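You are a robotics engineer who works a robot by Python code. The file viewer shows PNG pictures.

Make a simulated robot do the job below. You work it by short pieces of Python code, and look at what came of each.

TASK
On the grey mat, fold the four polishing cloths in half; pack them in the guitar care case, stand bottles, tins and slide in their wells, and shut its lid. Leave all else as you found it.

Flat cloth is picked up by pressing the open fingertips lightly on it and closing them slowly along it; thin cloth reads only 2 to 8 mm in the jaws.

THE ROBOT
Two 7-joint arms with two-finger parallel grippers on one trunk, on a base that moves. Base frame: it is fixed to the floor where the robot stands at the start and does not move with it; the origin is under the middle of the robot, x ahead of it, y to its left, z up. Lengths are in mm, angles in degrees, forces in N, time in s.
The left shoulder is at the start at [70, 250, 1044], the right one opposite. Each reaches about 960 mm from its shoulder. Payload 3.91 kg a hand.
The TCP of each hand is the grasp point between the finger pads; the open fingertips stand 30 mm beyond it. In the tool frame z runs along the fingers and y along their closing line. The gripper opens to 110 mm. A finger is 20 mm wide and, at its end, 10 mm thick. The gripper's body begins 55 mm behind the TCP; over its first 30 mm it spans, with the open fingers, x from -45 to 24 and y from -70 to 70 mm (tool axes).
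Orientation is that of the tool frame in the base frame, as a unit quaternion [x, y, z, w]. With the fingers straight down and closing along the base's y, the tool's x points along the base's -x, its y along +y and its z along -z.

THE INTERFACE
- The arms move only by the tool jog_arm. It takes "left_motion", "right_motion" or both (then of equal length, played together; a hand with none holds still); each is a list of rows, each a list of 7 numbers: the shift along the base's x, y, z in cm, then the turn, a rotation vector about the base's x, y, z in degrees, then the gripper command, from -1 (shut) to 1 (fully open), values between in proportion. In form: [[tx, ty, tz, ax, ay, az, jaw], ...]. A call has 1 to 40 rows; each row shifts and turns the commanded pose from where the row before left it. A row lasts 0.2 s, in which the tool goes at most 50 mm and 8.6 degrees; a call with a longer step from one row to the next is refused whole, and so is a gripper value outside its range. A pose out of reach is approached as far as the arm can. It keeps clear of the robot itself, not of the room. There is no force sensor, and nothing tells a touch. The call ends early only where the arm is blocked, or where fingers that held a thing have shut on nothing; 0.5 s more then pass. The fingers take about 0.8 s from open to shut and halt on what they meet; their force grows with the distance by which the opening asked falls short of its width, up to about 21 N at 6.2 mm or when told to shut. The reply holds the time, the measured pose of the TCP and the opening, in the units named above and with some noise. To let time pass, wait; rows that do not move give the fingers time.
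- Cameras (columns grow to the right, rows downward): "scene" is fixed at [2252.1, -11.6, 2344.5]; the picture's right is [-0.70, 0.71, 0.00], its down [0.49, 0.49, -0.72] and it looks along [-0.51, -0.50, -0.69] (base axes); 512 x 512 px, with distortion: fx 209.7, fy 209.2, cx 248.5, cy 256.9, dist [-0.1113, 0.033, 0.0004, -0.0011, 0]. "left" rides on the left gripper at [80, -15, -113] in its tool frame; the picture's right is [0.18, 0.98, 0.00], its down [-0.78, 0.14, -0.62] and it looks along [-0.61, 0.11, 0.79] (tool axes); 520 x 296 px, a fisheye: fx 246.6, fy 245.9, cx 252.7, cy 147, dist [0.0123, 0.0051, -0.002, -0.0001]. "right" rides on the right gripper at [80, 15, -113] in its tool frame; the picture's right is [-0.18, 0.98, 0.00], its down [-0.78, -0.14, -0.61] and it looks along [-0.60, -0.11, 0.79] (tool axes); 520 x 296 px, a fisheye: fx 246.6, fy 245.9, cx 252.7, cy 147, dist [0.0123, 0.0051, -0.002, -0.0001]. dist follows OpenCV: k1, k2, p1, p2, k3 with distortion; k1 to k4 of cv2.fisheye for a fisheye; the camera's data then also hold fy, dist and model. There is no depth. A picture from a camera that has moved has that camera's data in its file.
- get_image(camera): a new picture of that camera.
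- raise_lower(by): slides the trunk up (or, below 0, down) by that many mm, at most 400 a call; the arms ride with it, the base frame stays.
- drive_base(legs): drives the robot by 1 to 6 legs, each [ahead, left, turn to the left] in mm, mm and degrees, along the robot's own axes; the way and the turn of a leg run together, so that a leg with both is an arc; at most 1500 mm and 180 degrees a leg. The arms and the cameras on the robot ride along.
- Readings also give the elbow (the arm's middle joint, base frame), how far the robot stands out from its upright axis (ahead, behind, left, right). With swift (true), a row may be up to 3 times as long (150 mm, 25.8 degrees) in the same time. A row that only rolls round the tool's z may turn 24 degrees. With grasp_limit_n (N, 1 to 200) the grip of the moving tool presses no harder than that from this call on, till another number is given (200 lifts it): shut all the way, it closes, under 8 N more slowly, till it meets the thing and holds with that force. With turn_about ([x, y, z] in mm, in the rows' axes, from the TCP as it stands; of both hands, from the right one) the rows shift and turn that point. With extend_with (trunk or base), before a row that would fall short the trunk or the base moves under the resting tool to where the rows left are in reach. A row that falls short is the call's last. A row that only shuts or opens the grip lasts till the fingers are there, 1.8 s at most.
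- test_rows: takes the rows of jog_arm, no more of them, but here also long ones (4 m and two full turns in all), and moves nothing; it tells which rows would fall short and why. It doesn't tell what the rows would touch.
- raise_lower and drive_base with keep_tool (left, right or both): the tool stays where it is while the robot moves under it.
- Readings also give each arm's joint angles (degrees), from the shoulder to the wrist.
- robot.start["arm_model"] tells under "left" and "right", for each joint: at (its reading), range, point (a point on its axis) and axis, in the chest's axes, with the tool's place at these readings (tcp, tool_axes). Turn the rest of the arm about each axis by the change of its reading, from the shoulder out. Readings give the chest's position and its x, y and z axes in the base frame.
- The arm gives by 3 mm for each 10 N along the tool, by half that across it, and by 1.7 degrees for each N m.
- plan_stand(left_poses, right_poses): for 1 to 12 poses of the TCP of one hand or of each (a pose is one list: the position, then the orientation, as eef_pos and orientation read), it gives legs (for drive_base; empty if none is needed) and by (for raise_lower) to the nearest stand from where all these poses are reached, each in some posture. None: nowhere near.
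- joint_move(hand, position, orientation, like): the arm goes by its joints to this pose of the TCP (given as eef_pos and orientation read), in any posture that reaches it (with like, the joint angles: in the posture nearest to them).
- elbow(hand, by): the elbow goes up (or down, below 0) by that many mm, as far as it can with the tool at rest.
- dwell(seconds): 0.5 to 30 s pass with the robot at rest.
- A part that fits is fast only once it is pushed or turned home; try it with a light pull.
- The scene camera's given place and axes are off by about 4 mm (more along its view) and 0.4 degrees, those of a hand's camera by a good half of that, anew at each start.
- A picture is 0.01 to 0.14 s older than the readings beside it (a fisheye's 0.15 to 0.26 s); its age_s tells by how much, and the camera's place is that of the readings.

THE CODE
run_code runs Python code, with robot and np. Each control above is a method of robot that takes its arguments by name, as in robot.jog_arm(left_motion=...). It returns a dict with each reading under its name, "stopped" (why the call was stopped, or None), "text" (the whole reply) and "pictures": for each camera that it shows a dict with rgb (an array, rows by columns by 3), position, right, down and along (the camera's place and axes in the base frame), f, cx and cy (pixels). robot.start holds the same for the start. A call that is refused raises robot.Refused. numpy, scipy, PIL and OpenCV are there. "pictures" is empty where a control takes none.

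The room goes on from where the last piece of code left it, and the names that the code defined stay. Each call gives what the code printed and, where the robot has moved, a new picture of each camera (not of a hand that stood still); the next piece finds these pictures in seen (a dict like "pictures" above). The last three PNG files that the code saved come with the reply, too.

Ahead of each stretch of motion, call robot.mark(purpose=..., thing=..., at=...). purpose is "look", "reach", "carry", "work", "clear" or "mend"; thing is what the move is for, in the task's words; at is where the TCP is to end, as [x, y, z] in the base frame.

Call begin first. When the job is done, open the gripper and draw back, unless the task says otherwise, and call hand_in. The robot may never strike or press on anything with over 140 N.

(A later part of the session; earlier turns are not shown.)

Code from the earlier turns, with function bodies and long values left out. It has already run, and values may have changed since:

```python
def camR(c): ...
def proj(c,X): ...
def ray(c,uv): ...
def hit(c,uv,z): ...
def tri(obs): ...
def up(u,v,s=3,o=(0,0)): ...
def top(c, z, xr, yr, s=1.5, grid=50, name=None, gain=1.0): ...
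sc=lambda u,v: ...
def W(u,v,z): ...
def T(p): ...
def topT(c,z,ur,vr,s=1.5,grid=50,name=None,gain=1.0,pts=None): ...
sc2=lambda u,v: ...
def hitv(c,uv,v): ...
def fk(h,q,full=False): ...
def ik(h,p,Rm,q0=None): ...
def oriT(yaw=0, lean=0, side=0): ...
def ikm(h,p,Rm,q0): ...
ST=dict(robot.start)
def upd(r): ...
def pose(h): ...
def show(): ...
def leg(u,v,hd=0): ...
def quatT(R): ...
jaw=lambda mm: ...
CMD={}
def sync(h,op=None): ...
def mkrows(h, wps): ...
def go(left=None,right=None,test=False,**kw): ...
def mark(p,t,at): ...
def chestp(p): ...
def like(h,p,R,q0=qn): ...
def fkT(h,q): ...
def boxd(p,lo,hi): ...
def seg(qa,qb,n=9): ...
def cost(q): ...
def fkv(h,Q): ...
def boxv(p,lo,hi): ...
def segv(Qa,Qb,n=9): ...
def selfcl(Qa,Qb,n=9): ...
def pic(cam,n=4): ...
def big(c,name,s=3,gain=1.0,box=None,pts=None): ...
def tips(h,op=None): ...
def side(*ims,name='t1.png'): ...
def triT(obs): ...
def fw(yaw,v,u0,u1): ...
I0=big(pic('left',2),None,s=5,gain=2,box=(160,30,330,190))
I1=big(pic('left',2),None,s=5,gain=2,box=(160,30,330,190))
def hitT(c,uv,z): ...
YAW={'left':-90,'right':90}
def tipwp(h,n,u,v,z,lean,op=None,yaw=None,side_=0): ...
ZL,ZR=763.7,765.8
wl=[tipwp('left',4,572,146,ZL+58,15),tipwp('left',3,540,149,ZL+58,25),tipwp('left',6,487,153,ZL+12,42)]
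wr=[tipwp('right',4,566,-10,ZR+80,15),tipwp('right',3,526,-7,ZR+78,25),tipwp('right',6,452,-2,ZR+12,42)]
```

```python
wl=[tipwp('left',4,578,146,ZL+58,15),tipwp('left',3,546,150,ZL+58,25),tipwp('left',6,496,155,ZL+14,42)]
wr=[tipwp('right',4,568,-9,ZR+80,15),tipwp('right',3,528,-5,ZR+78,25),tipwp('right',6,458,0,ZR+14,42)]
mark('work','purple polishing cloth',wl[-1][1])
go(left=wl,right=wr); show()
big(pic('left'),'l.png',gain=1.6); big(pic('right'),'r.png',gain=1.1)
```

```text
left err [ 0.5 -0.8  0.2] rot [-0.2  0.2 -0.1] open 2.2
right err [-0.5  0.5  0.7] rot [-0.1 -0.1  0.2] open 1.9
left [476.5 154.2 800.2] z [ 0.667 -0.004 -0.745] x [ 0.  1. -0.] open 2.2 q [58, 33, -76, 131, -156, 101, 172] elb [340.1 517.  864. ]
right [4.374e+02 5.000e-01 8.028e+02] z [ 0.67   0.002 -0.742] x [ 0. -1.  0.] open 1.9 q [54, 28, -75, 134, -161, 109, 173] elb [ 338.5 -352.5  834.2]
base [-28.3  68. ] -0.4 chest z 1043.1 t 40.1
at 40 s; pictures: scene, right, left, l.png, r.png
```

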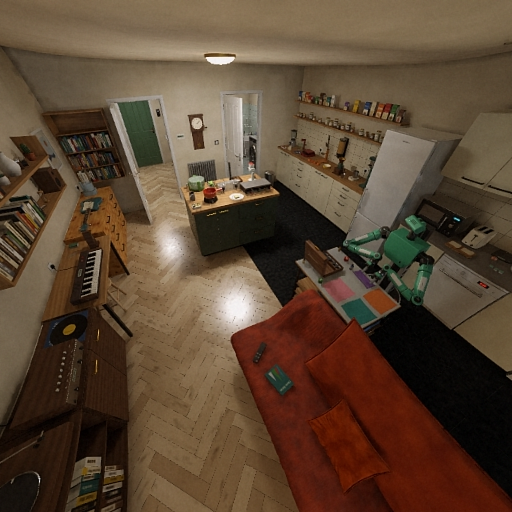

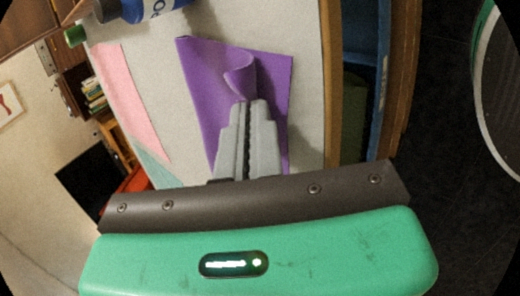

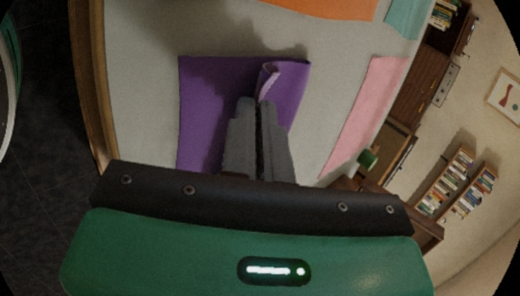

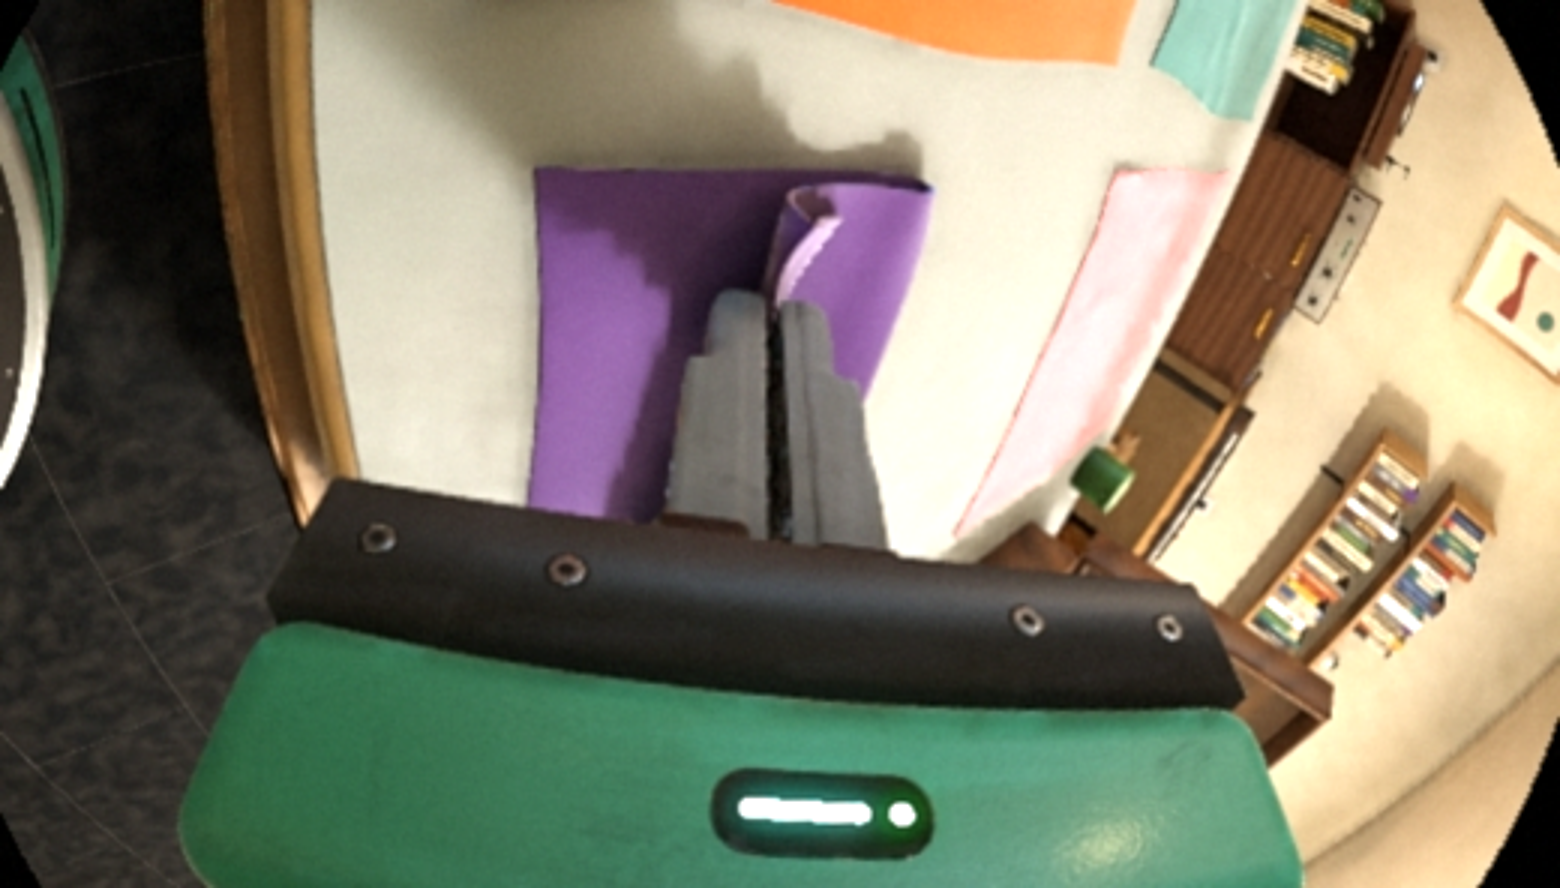

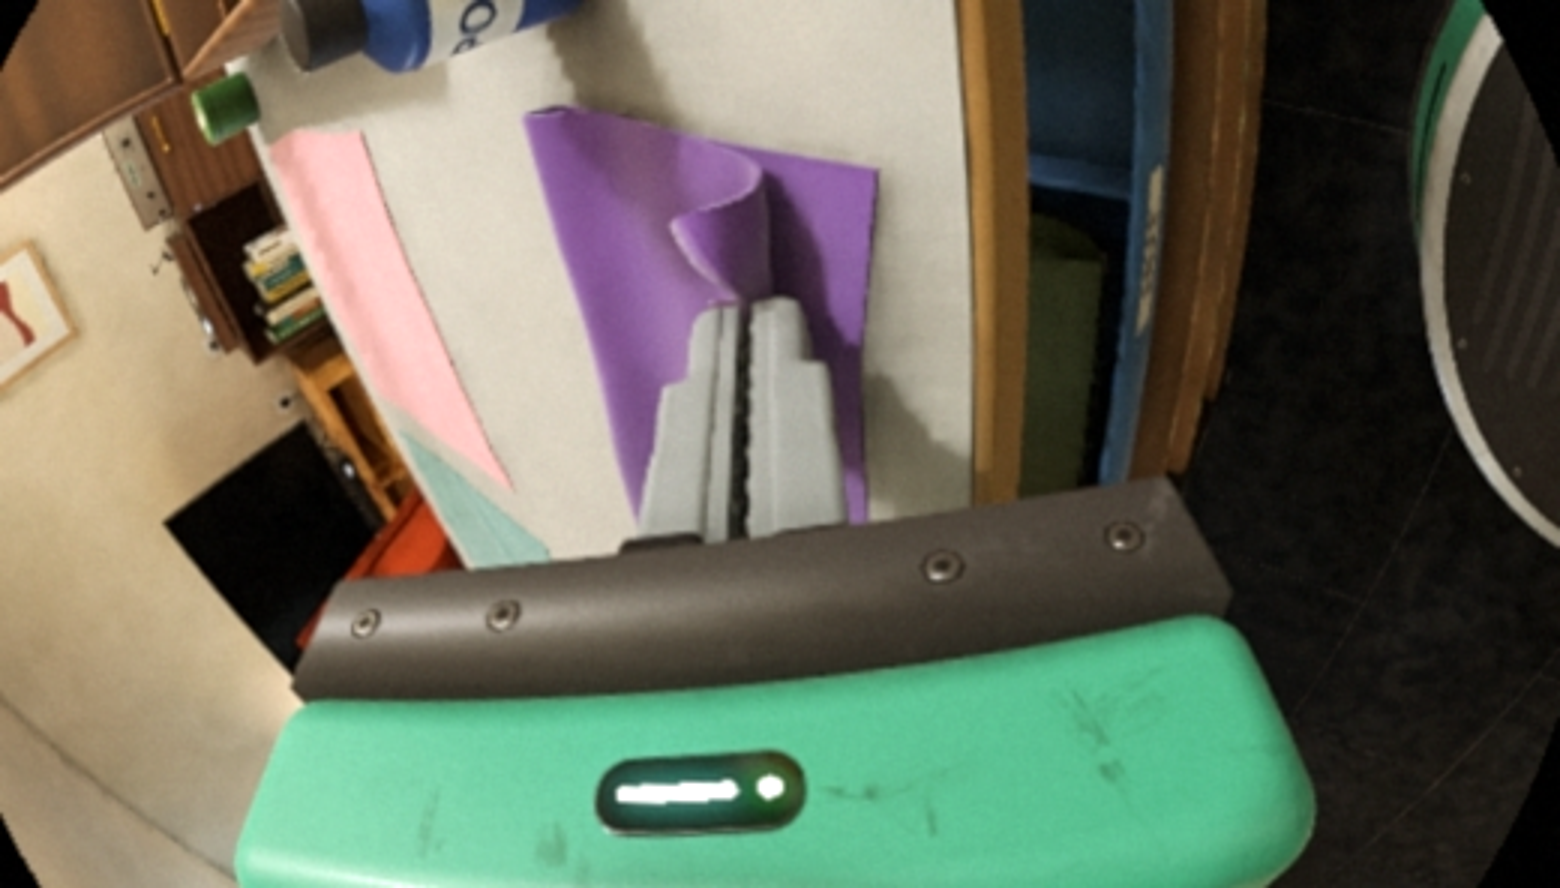

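```python
L7=pic('left'); R7=pic('right')
print('L corner',hitT(L7,up(535,168),762),'crease',hitT(L7,up(935,189),766),'curl',hitv(L7,up(786,200),187),'tip corner',hitv(L7,up(840,220),187))
print('R corner',hitT(R7,up(879,170),761),'crease',hitT(R7,up(526,117),765),'curl',hitv(R7,up(762,175),-33),'tip corner',hitv(R7,up(672,222),-30))
a=topT(L7,764,(400,600),(20,240),s=3.2,gain=1.8,grid=20); b=topT(R7,764,(400,600),(-90,130),s=3.2,gain=1.2,grid=20); side(a,b)
```

```text
L corner [448.2 192.3 762. ] crease [568.9 178.9 766. ] curl [494.  187.  779.4] tip corner [497.8 187.  790.7]
R corner [433.7 -33.8 761. ] crease [556.1 -45.7 765. ] curl [458.4 -33.  768.7] tip corner [464.9 -30.  789.8]
at 40 s; pictures: t1.png
```

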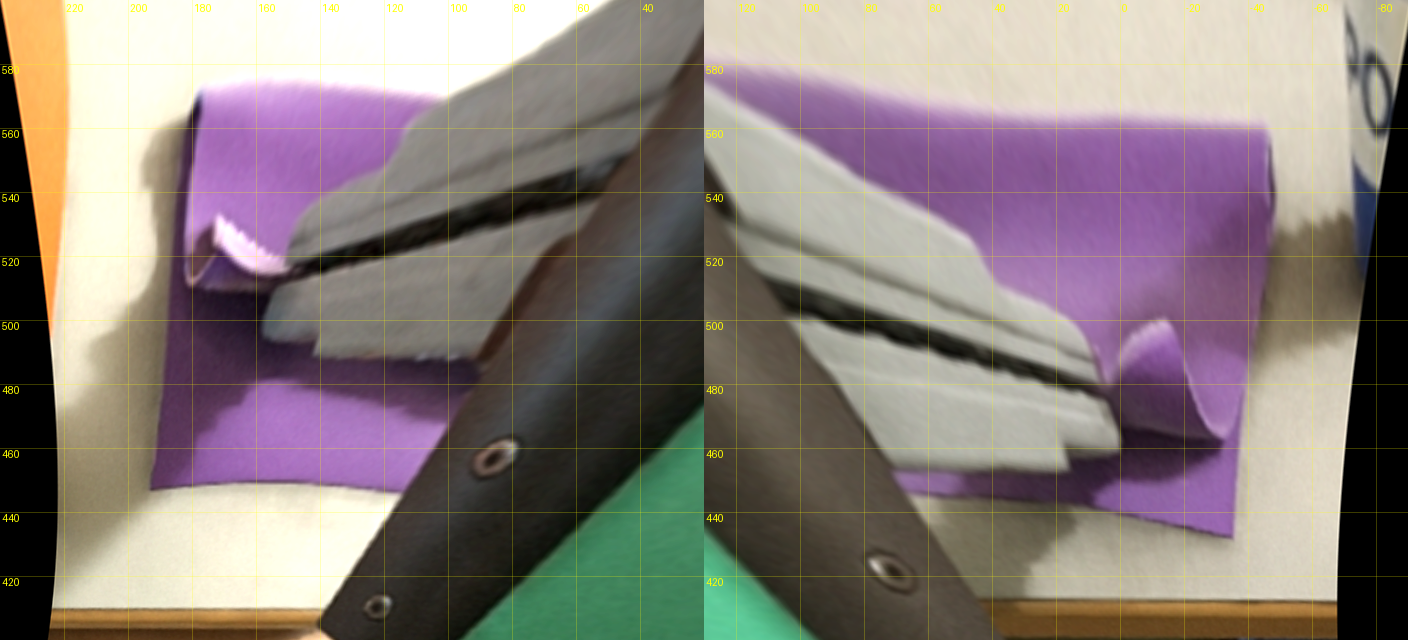

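```python
wl=[tipwp('left',3,480,156,ZL+14,38,0),tipwp('left',3,485,156,ZL+19,36,22),tipwp('left',5,445,156,ZL+20,24,22)]
wr=[tipwp('right',3,441,1,ZR+14,35,0),tipwp('right',3,446,1,ZR+18,33,22),tipwp('right',5,418,1,ZR+19,20,22)]
go(left=wl,right=wr,test=True)
```

```text
{'left_motion': (11, np.float64(1.0), np.float64(2.4)), 'right_motion': (11, np.float64(0.7), np.float64(2.6))}
right hand would fall short: row 10 (row 10: joint 6, 7 at its end (1 is at the shoulder); short by 5.0 mm and 2.0 degrees; another posture of the arm reaches the last pose; with extend_with the robot looks for a place from which the rows are in reach)
at 40 s; pictures: scene
```

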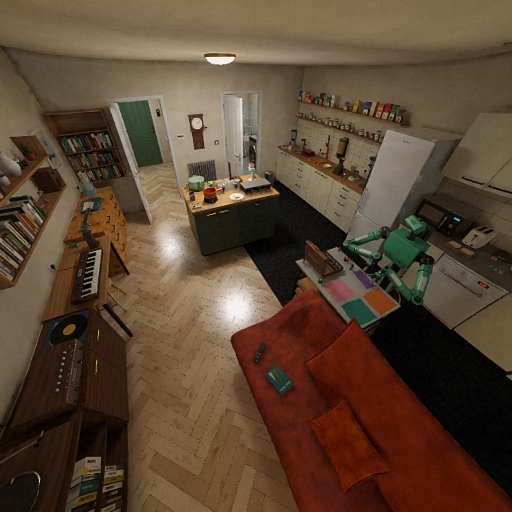

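```python
wr=[tipwp('right',3,441,1,ZR+14,35,0),tipwp('right',3,446,1,ZR+18,33,22,yaw=95),tipwp('right',5,420,-3,ZR+19,22,22,yaw=108)]
r=go(left=wl,right=wr,test=True)
if 'every row' in r['text']:
    mark('work','purple polishing cloth',wl[0][1])
    go(left=wl[:1],right=wr[:1])
    mark('clear','purple polishing cloth',wl[-1][1])
    go(left=wl[1:],right=wr[1:]); show()
    big(pic('left'),'l.png',gain=1.6); big(pic('right'),'r.png',gain=1.1)
```

```text
{'left_motion': (11, np.float64(1.0), np.float64(2.4)), 'right_motion': (11, np.float64(0.7), np.float64(3.4))}
every row is in reach
left err [-0.8 -1.4 -0.6] rot [-0.1 -0.1 -0. ] open 2.2
right err [0.2 0.  0.5] rot [-0.2 -0.   0.2] open 1.9
left err [-0.6 -1.  -0.2] rot [ 0.1  0.  -0. ] open 22.1
right err [-0.4 -0.7  1.1] rot [-0.2  0.   0. ] open 21.4
left [432.2 155.  810.9] z [ 0.407  0.001 -0.914] x [0. 1. 0.] open 22.1 q [57, 30, -68, 132, -135, 110, 173] elb [345.5 502.9 859.8]
right [408.4  -3.7 813.7] z [ 0.374 -0.004 -0.927] x [ 0.29 -0.95  0.12] open 21.4 q [59, 27, -70, 132, -132, 113, 160] elb [ 356.2 -348.7  861. ]
base [-28.3  68. ] -0.4 chest z 1044.7 t 43.2
at 43 s; pictures: scene, right, left, l.png, r.png
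```

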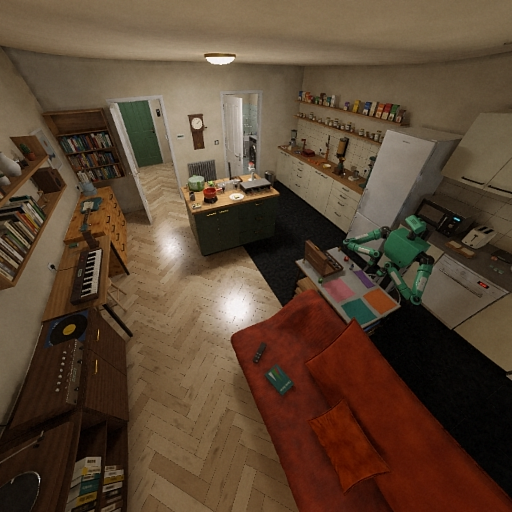

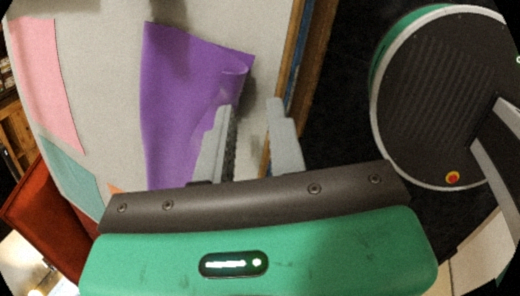

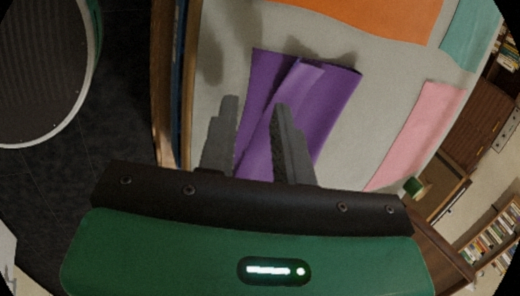

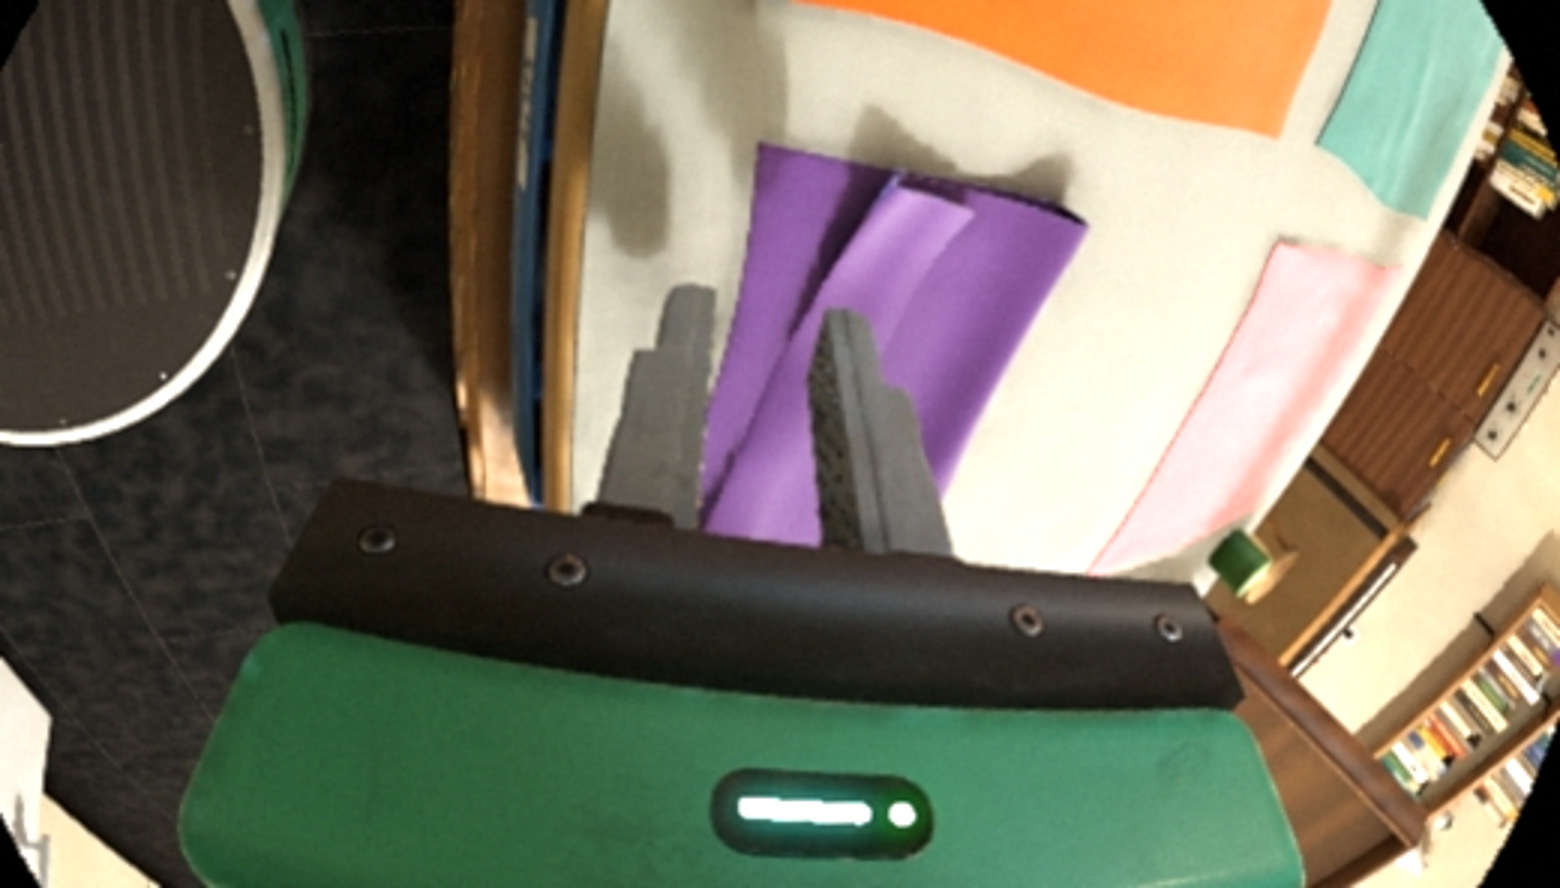

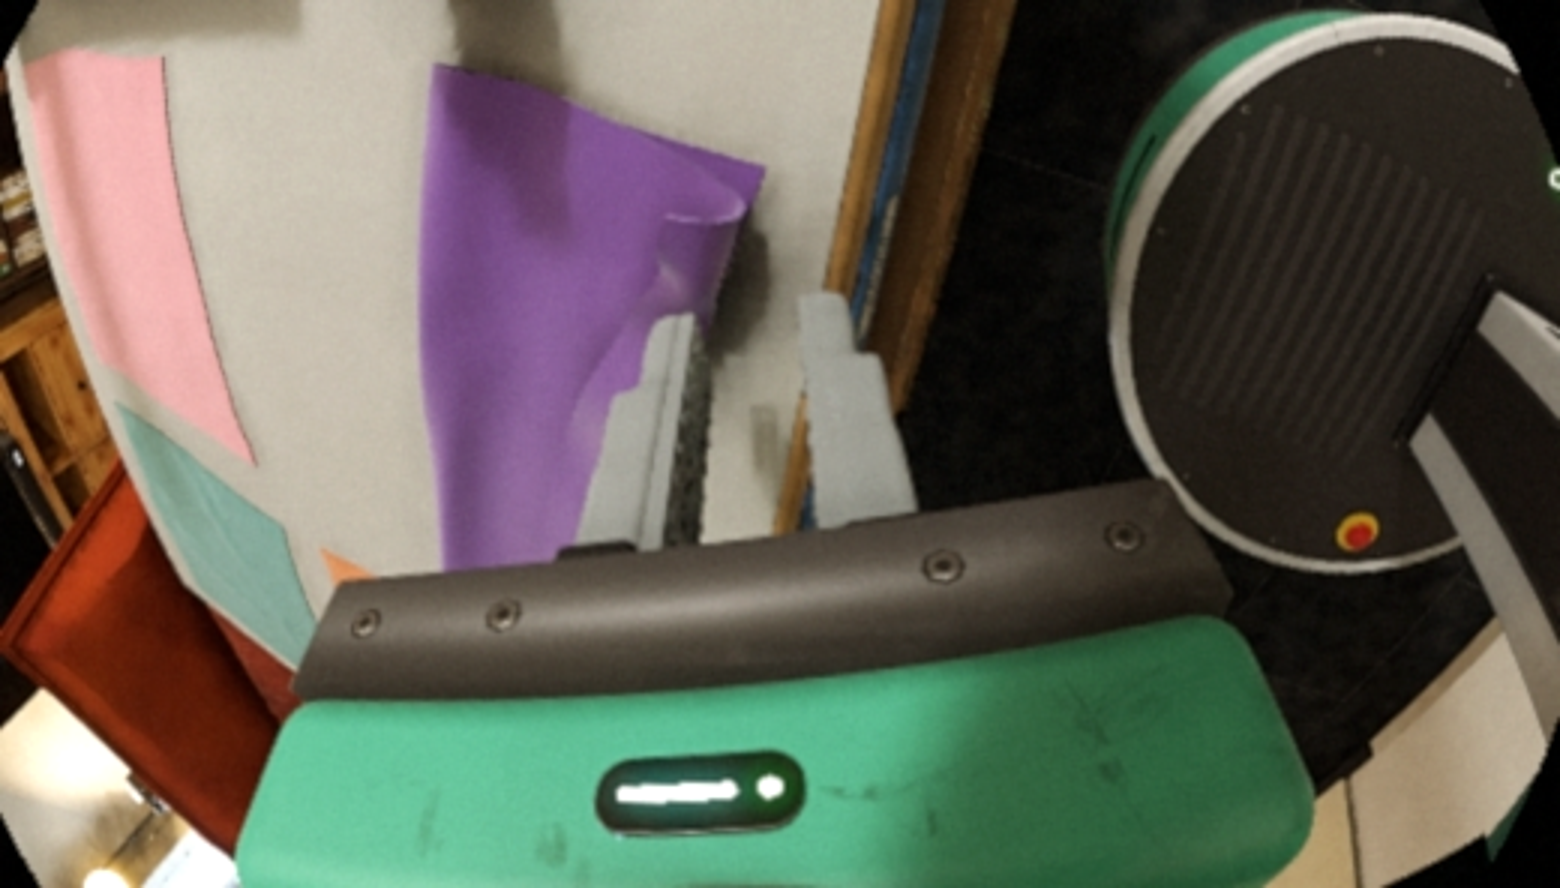

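```python
mark('mend','purple polishing cloth',(540,150,860))
r=upd(robot.raise_lower(by=80)); sync('left'); sync('right')
go(left=[(7,(545,150,850),oriT(-90),40)],right=[(7,(533,-5,850),oriT(90),40)]); show()
L8=pic('left'); R8=pic('right')
big(L8,'l.png',gain=1.6); big(R8,'r.png',gain=1.1)
a=topT(L8,764,(400,620),(20,240),s=3.2,gain=1.8,grid=20); b=topT(R8,764,(400,620),(-90,130),s=3.2,gain=1.2,grid=20); side(a,b)
```

```text
left err [-0.2  0.2  0.9] rot [-0.2 -0.3  0.1] open 40.3
right err [-0.5  0.5  0.1] rot [-0.2 -0.1 -0.1] open 40.0
left [544.8 150.2 850.9] z [ 0.005 -0.003 -1.   ] x [-0.  1. -0.] open 40.3 q [59, 24, -62, 99, -117, 107, 154] elb [368.4 463.5 943.1]
right [532.5  -4.5 850.1] z [ 0.002 -0.004 -1.   ] x [-0. -1.  0.] open 40.0 q [60, 23, -64, 100, -116, 106, 157] elb [ 371.1 -325.9  947.2]
base [-28.4  67.9] -0.4 chest z 1124.2 t 46.6
at 47 s; pictures: scene, right, left, l.png, r.png, t1.png
```

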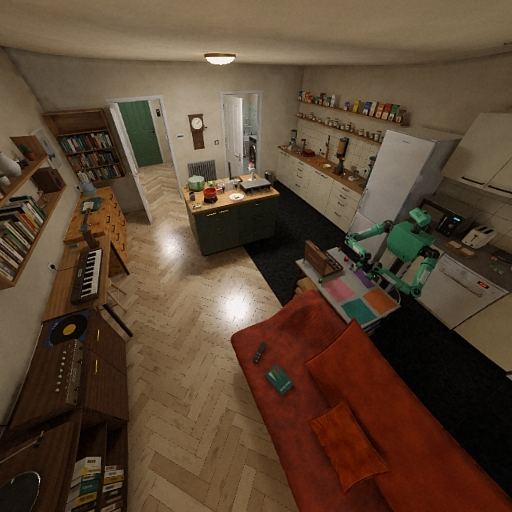

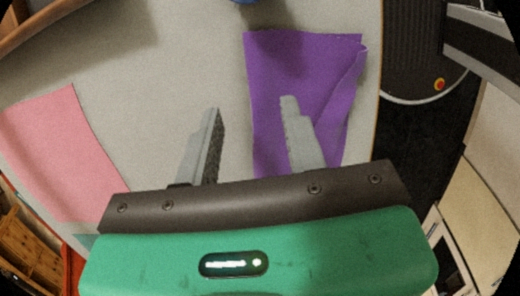

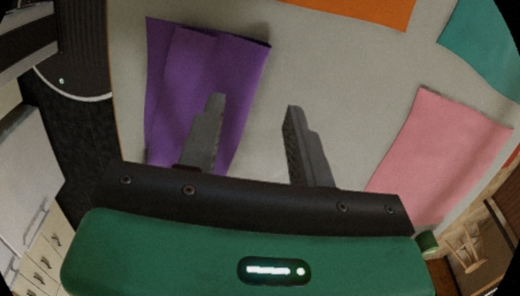

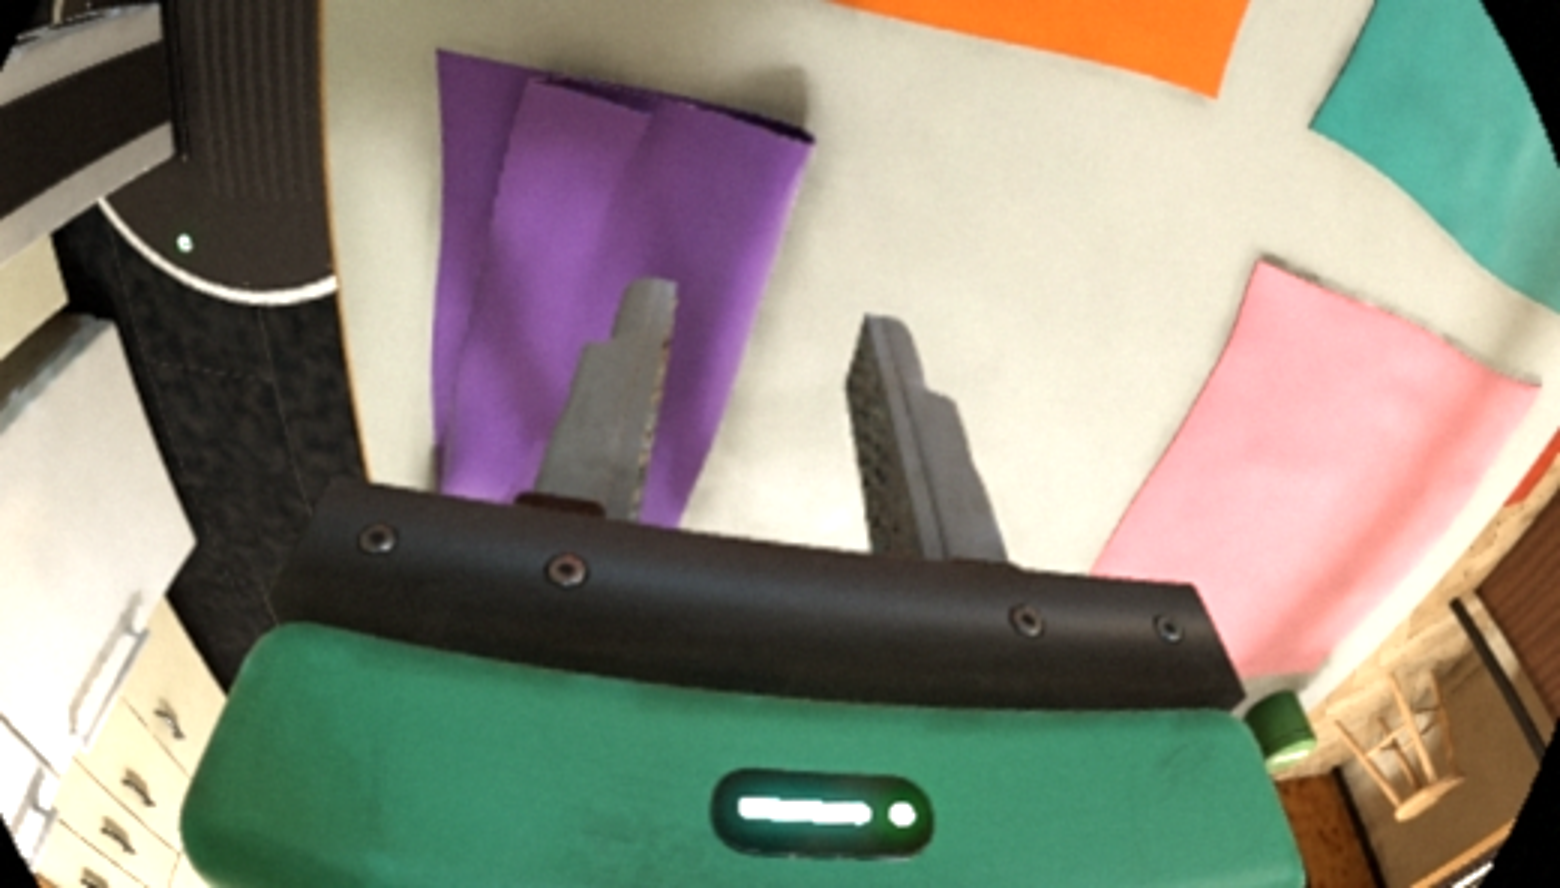

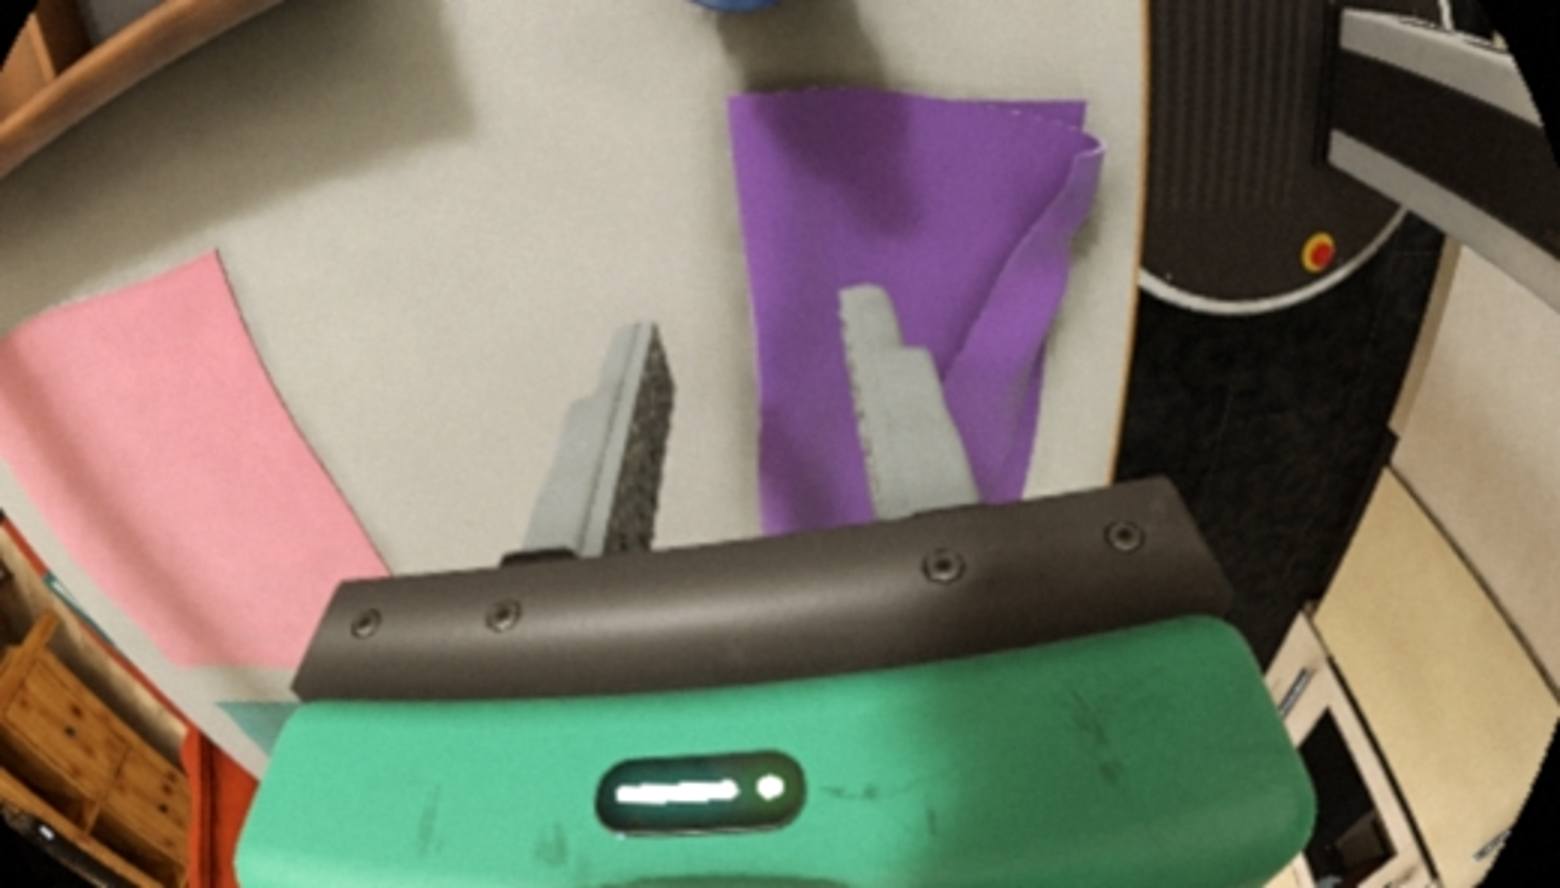

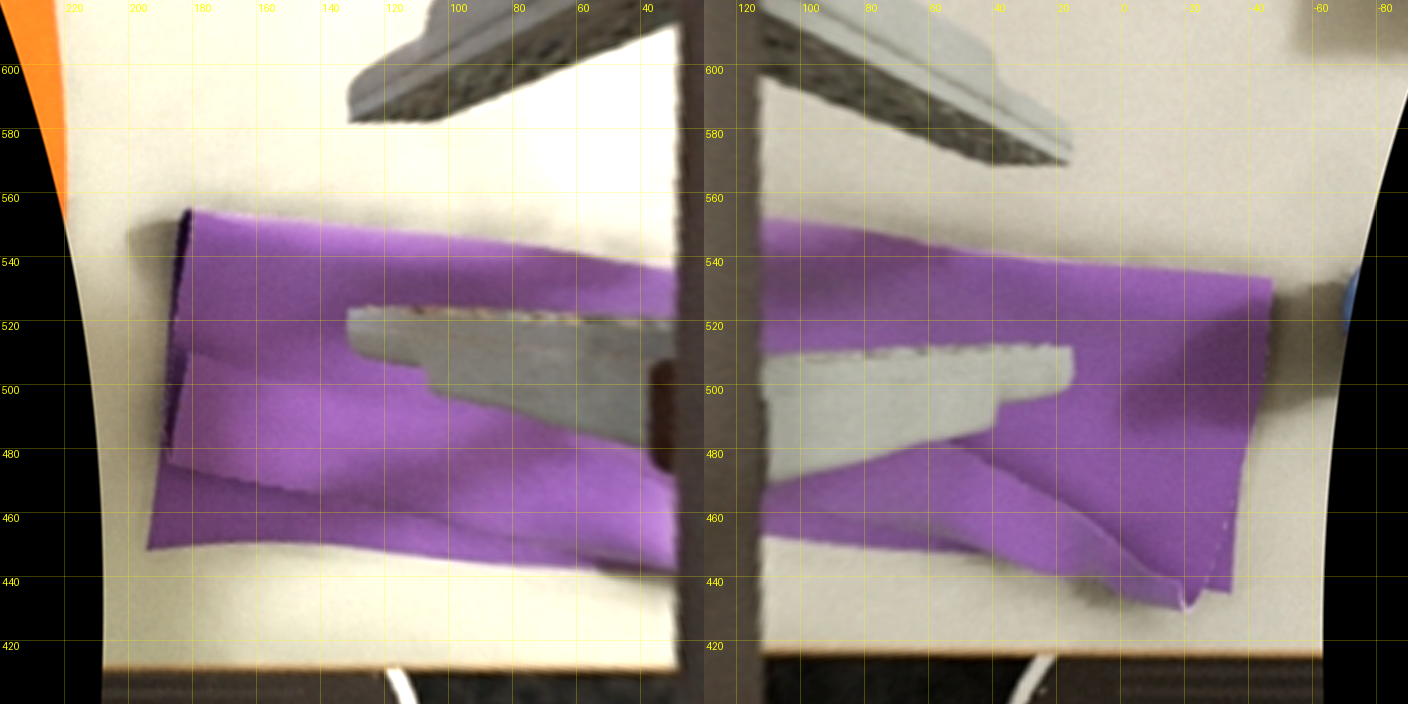

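```python
def touch(hs,want=1.2,step=1.5,maxn=4):
    # trim the commanded height until the arm gives by about `want` mm
    for _ in range(maxn):
        w={}
        for h in hs:
            e=pose(h)[0][2]-CMD[h][0][2]
            if e<0.7: dz=-step
            elif abs(e-want)>0.6: dz=e-want
            else: continue
            w[h]=[(1,CMD[h][0]+[0,0,dz],None,None)]
        if not w: break
        go(**w)
wl=[(6,(510,152,795.5),None,27)]; wr=[(6,(487,15,797.5),None,47)]
go(left=wl+[(10,(490,152,795),None,92)],right=wr+[(10,(487,15,797),None,98)],test=True)
mark('mend','purple polishing cloth',(510,152,795.5))
go(left=[(4,(511,152,812),None,27),(3,(510,152,795.5),None,27)],right=[(4,(488,15,814),None,47),(3,(487,15,797.5),None,47)])
print(CMD['left'][0],CMD['right'][0]); show()
big(pic('left'),'l.png',gain=1.6); big(pic('right'),'r.png',gain=1.1)
```

```text
{'left_motion': (16, np.float64(1.5), np.float64(0.0)), 'right_motion': (16, np.float64(1.7), np.float64(0.0))}
every row is in reach
left err [-0.3  0.2  0.4] rot [-0.3 -0.1  0.1] open 27.2
right err [-0.3 -0.2  0.3] rot [ 0.1 -0.1 -0.1] open 47.0
[510.  152.  795.5] [487.   15.  797.5]
left [509.7 152.2 795.9] z [ 0.001 -0.006 -1.   ] x [-0.    1.   -0.01] open 27.2 q [54, 26, -64, 103, -121, 103, 156] elb [343.6 477.6 913. ]
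right [486.7  14.8 797.8] z [ 0.001  0.002 -1.   ] x [-0. -1. -0.] open 47.0 q [55, 23, -68, 105, -120, 103, 162] elb [ 351.8 -323.6  914. ]
base [-28.3  68. ] -0.4 chest z 1124.2 t 48.7
at 49 s; pictures: scene, right, left, l.png, r.png
```

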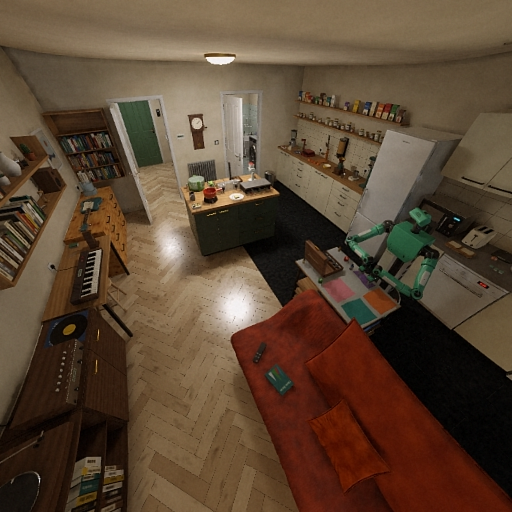

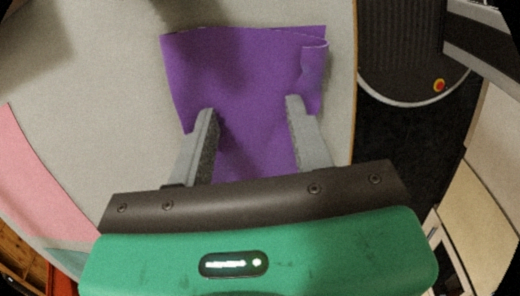

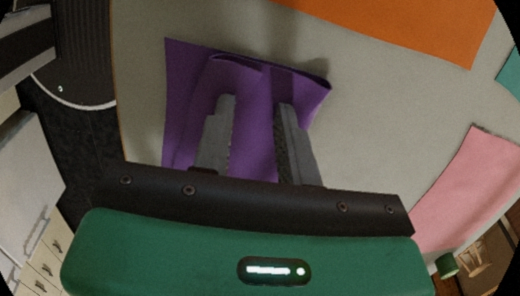

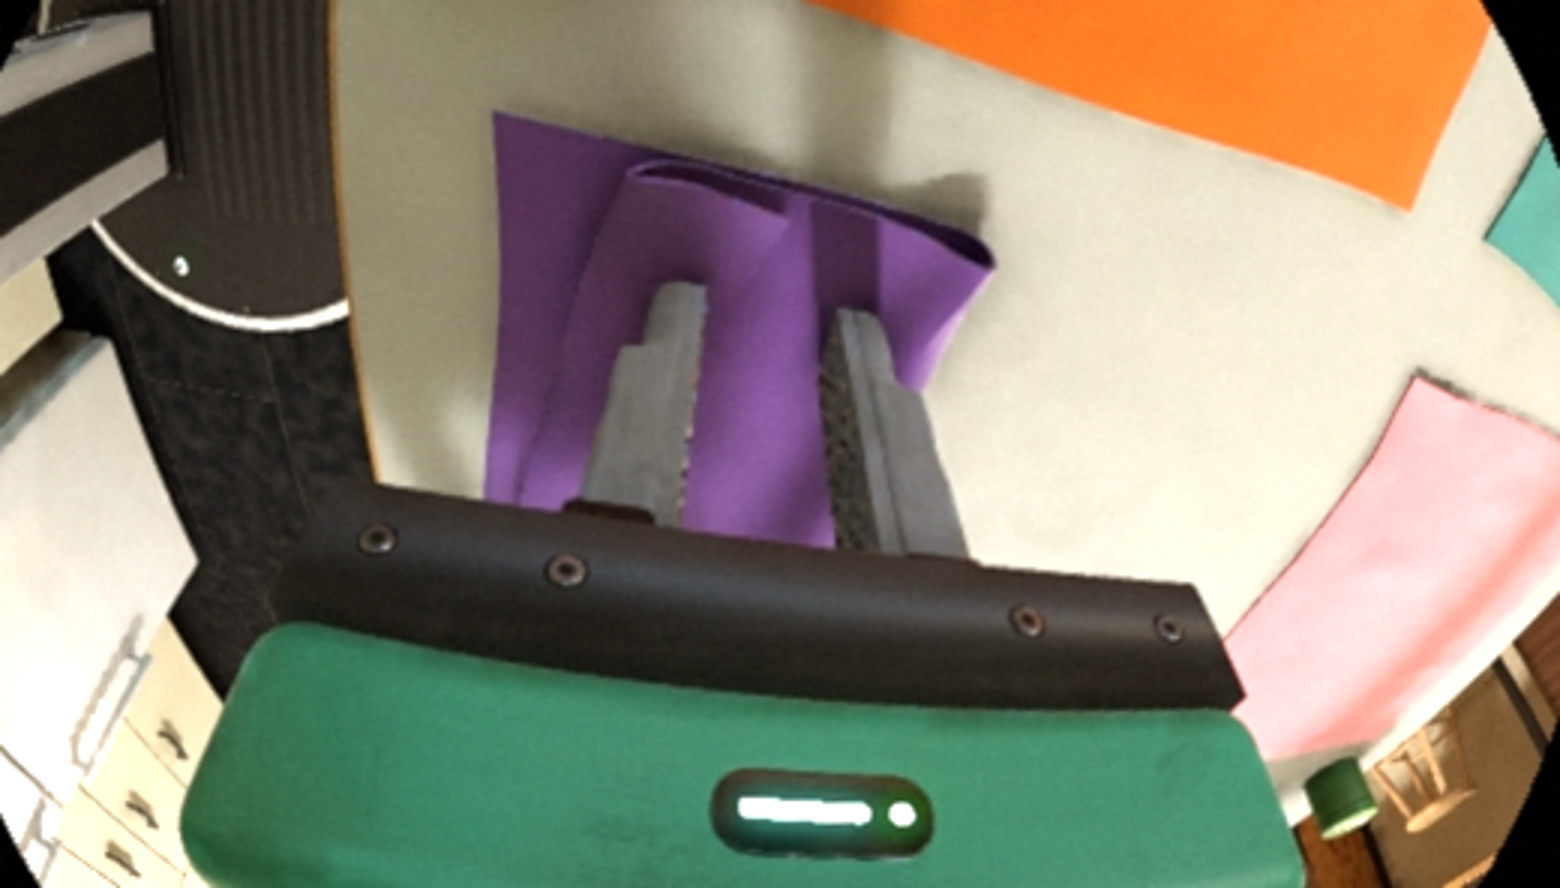

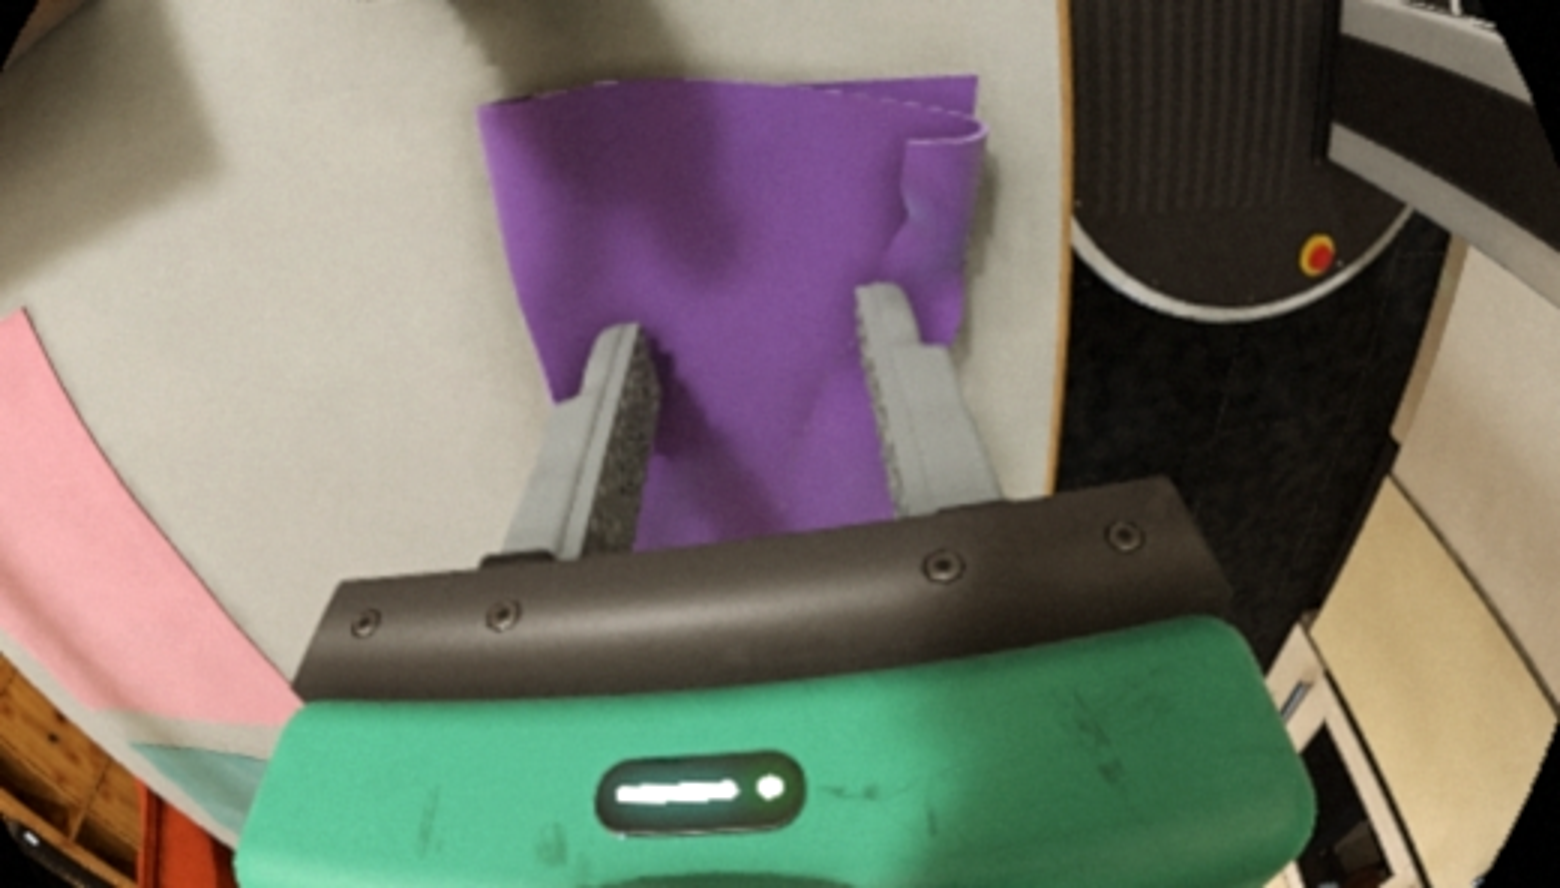

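```python
go(left=[(6,(501,152,795),None,57)],right=[(6,(487,15,797),None,72)])
big(pic('left'),'l.png',gain=1.6); big(pic('right'),'r.png',gain=1.1)
```

```text
left err [ 0.4 -0.2  1. ] rot [-0.1 -0.1  0.1] open 57.0
right err [ 0.1 -0.2 -0.1] rot [-0.1 -0.1 -0.1] open 71.7
at 50 s; pictures: scene, right, left, l.png, r.png
```

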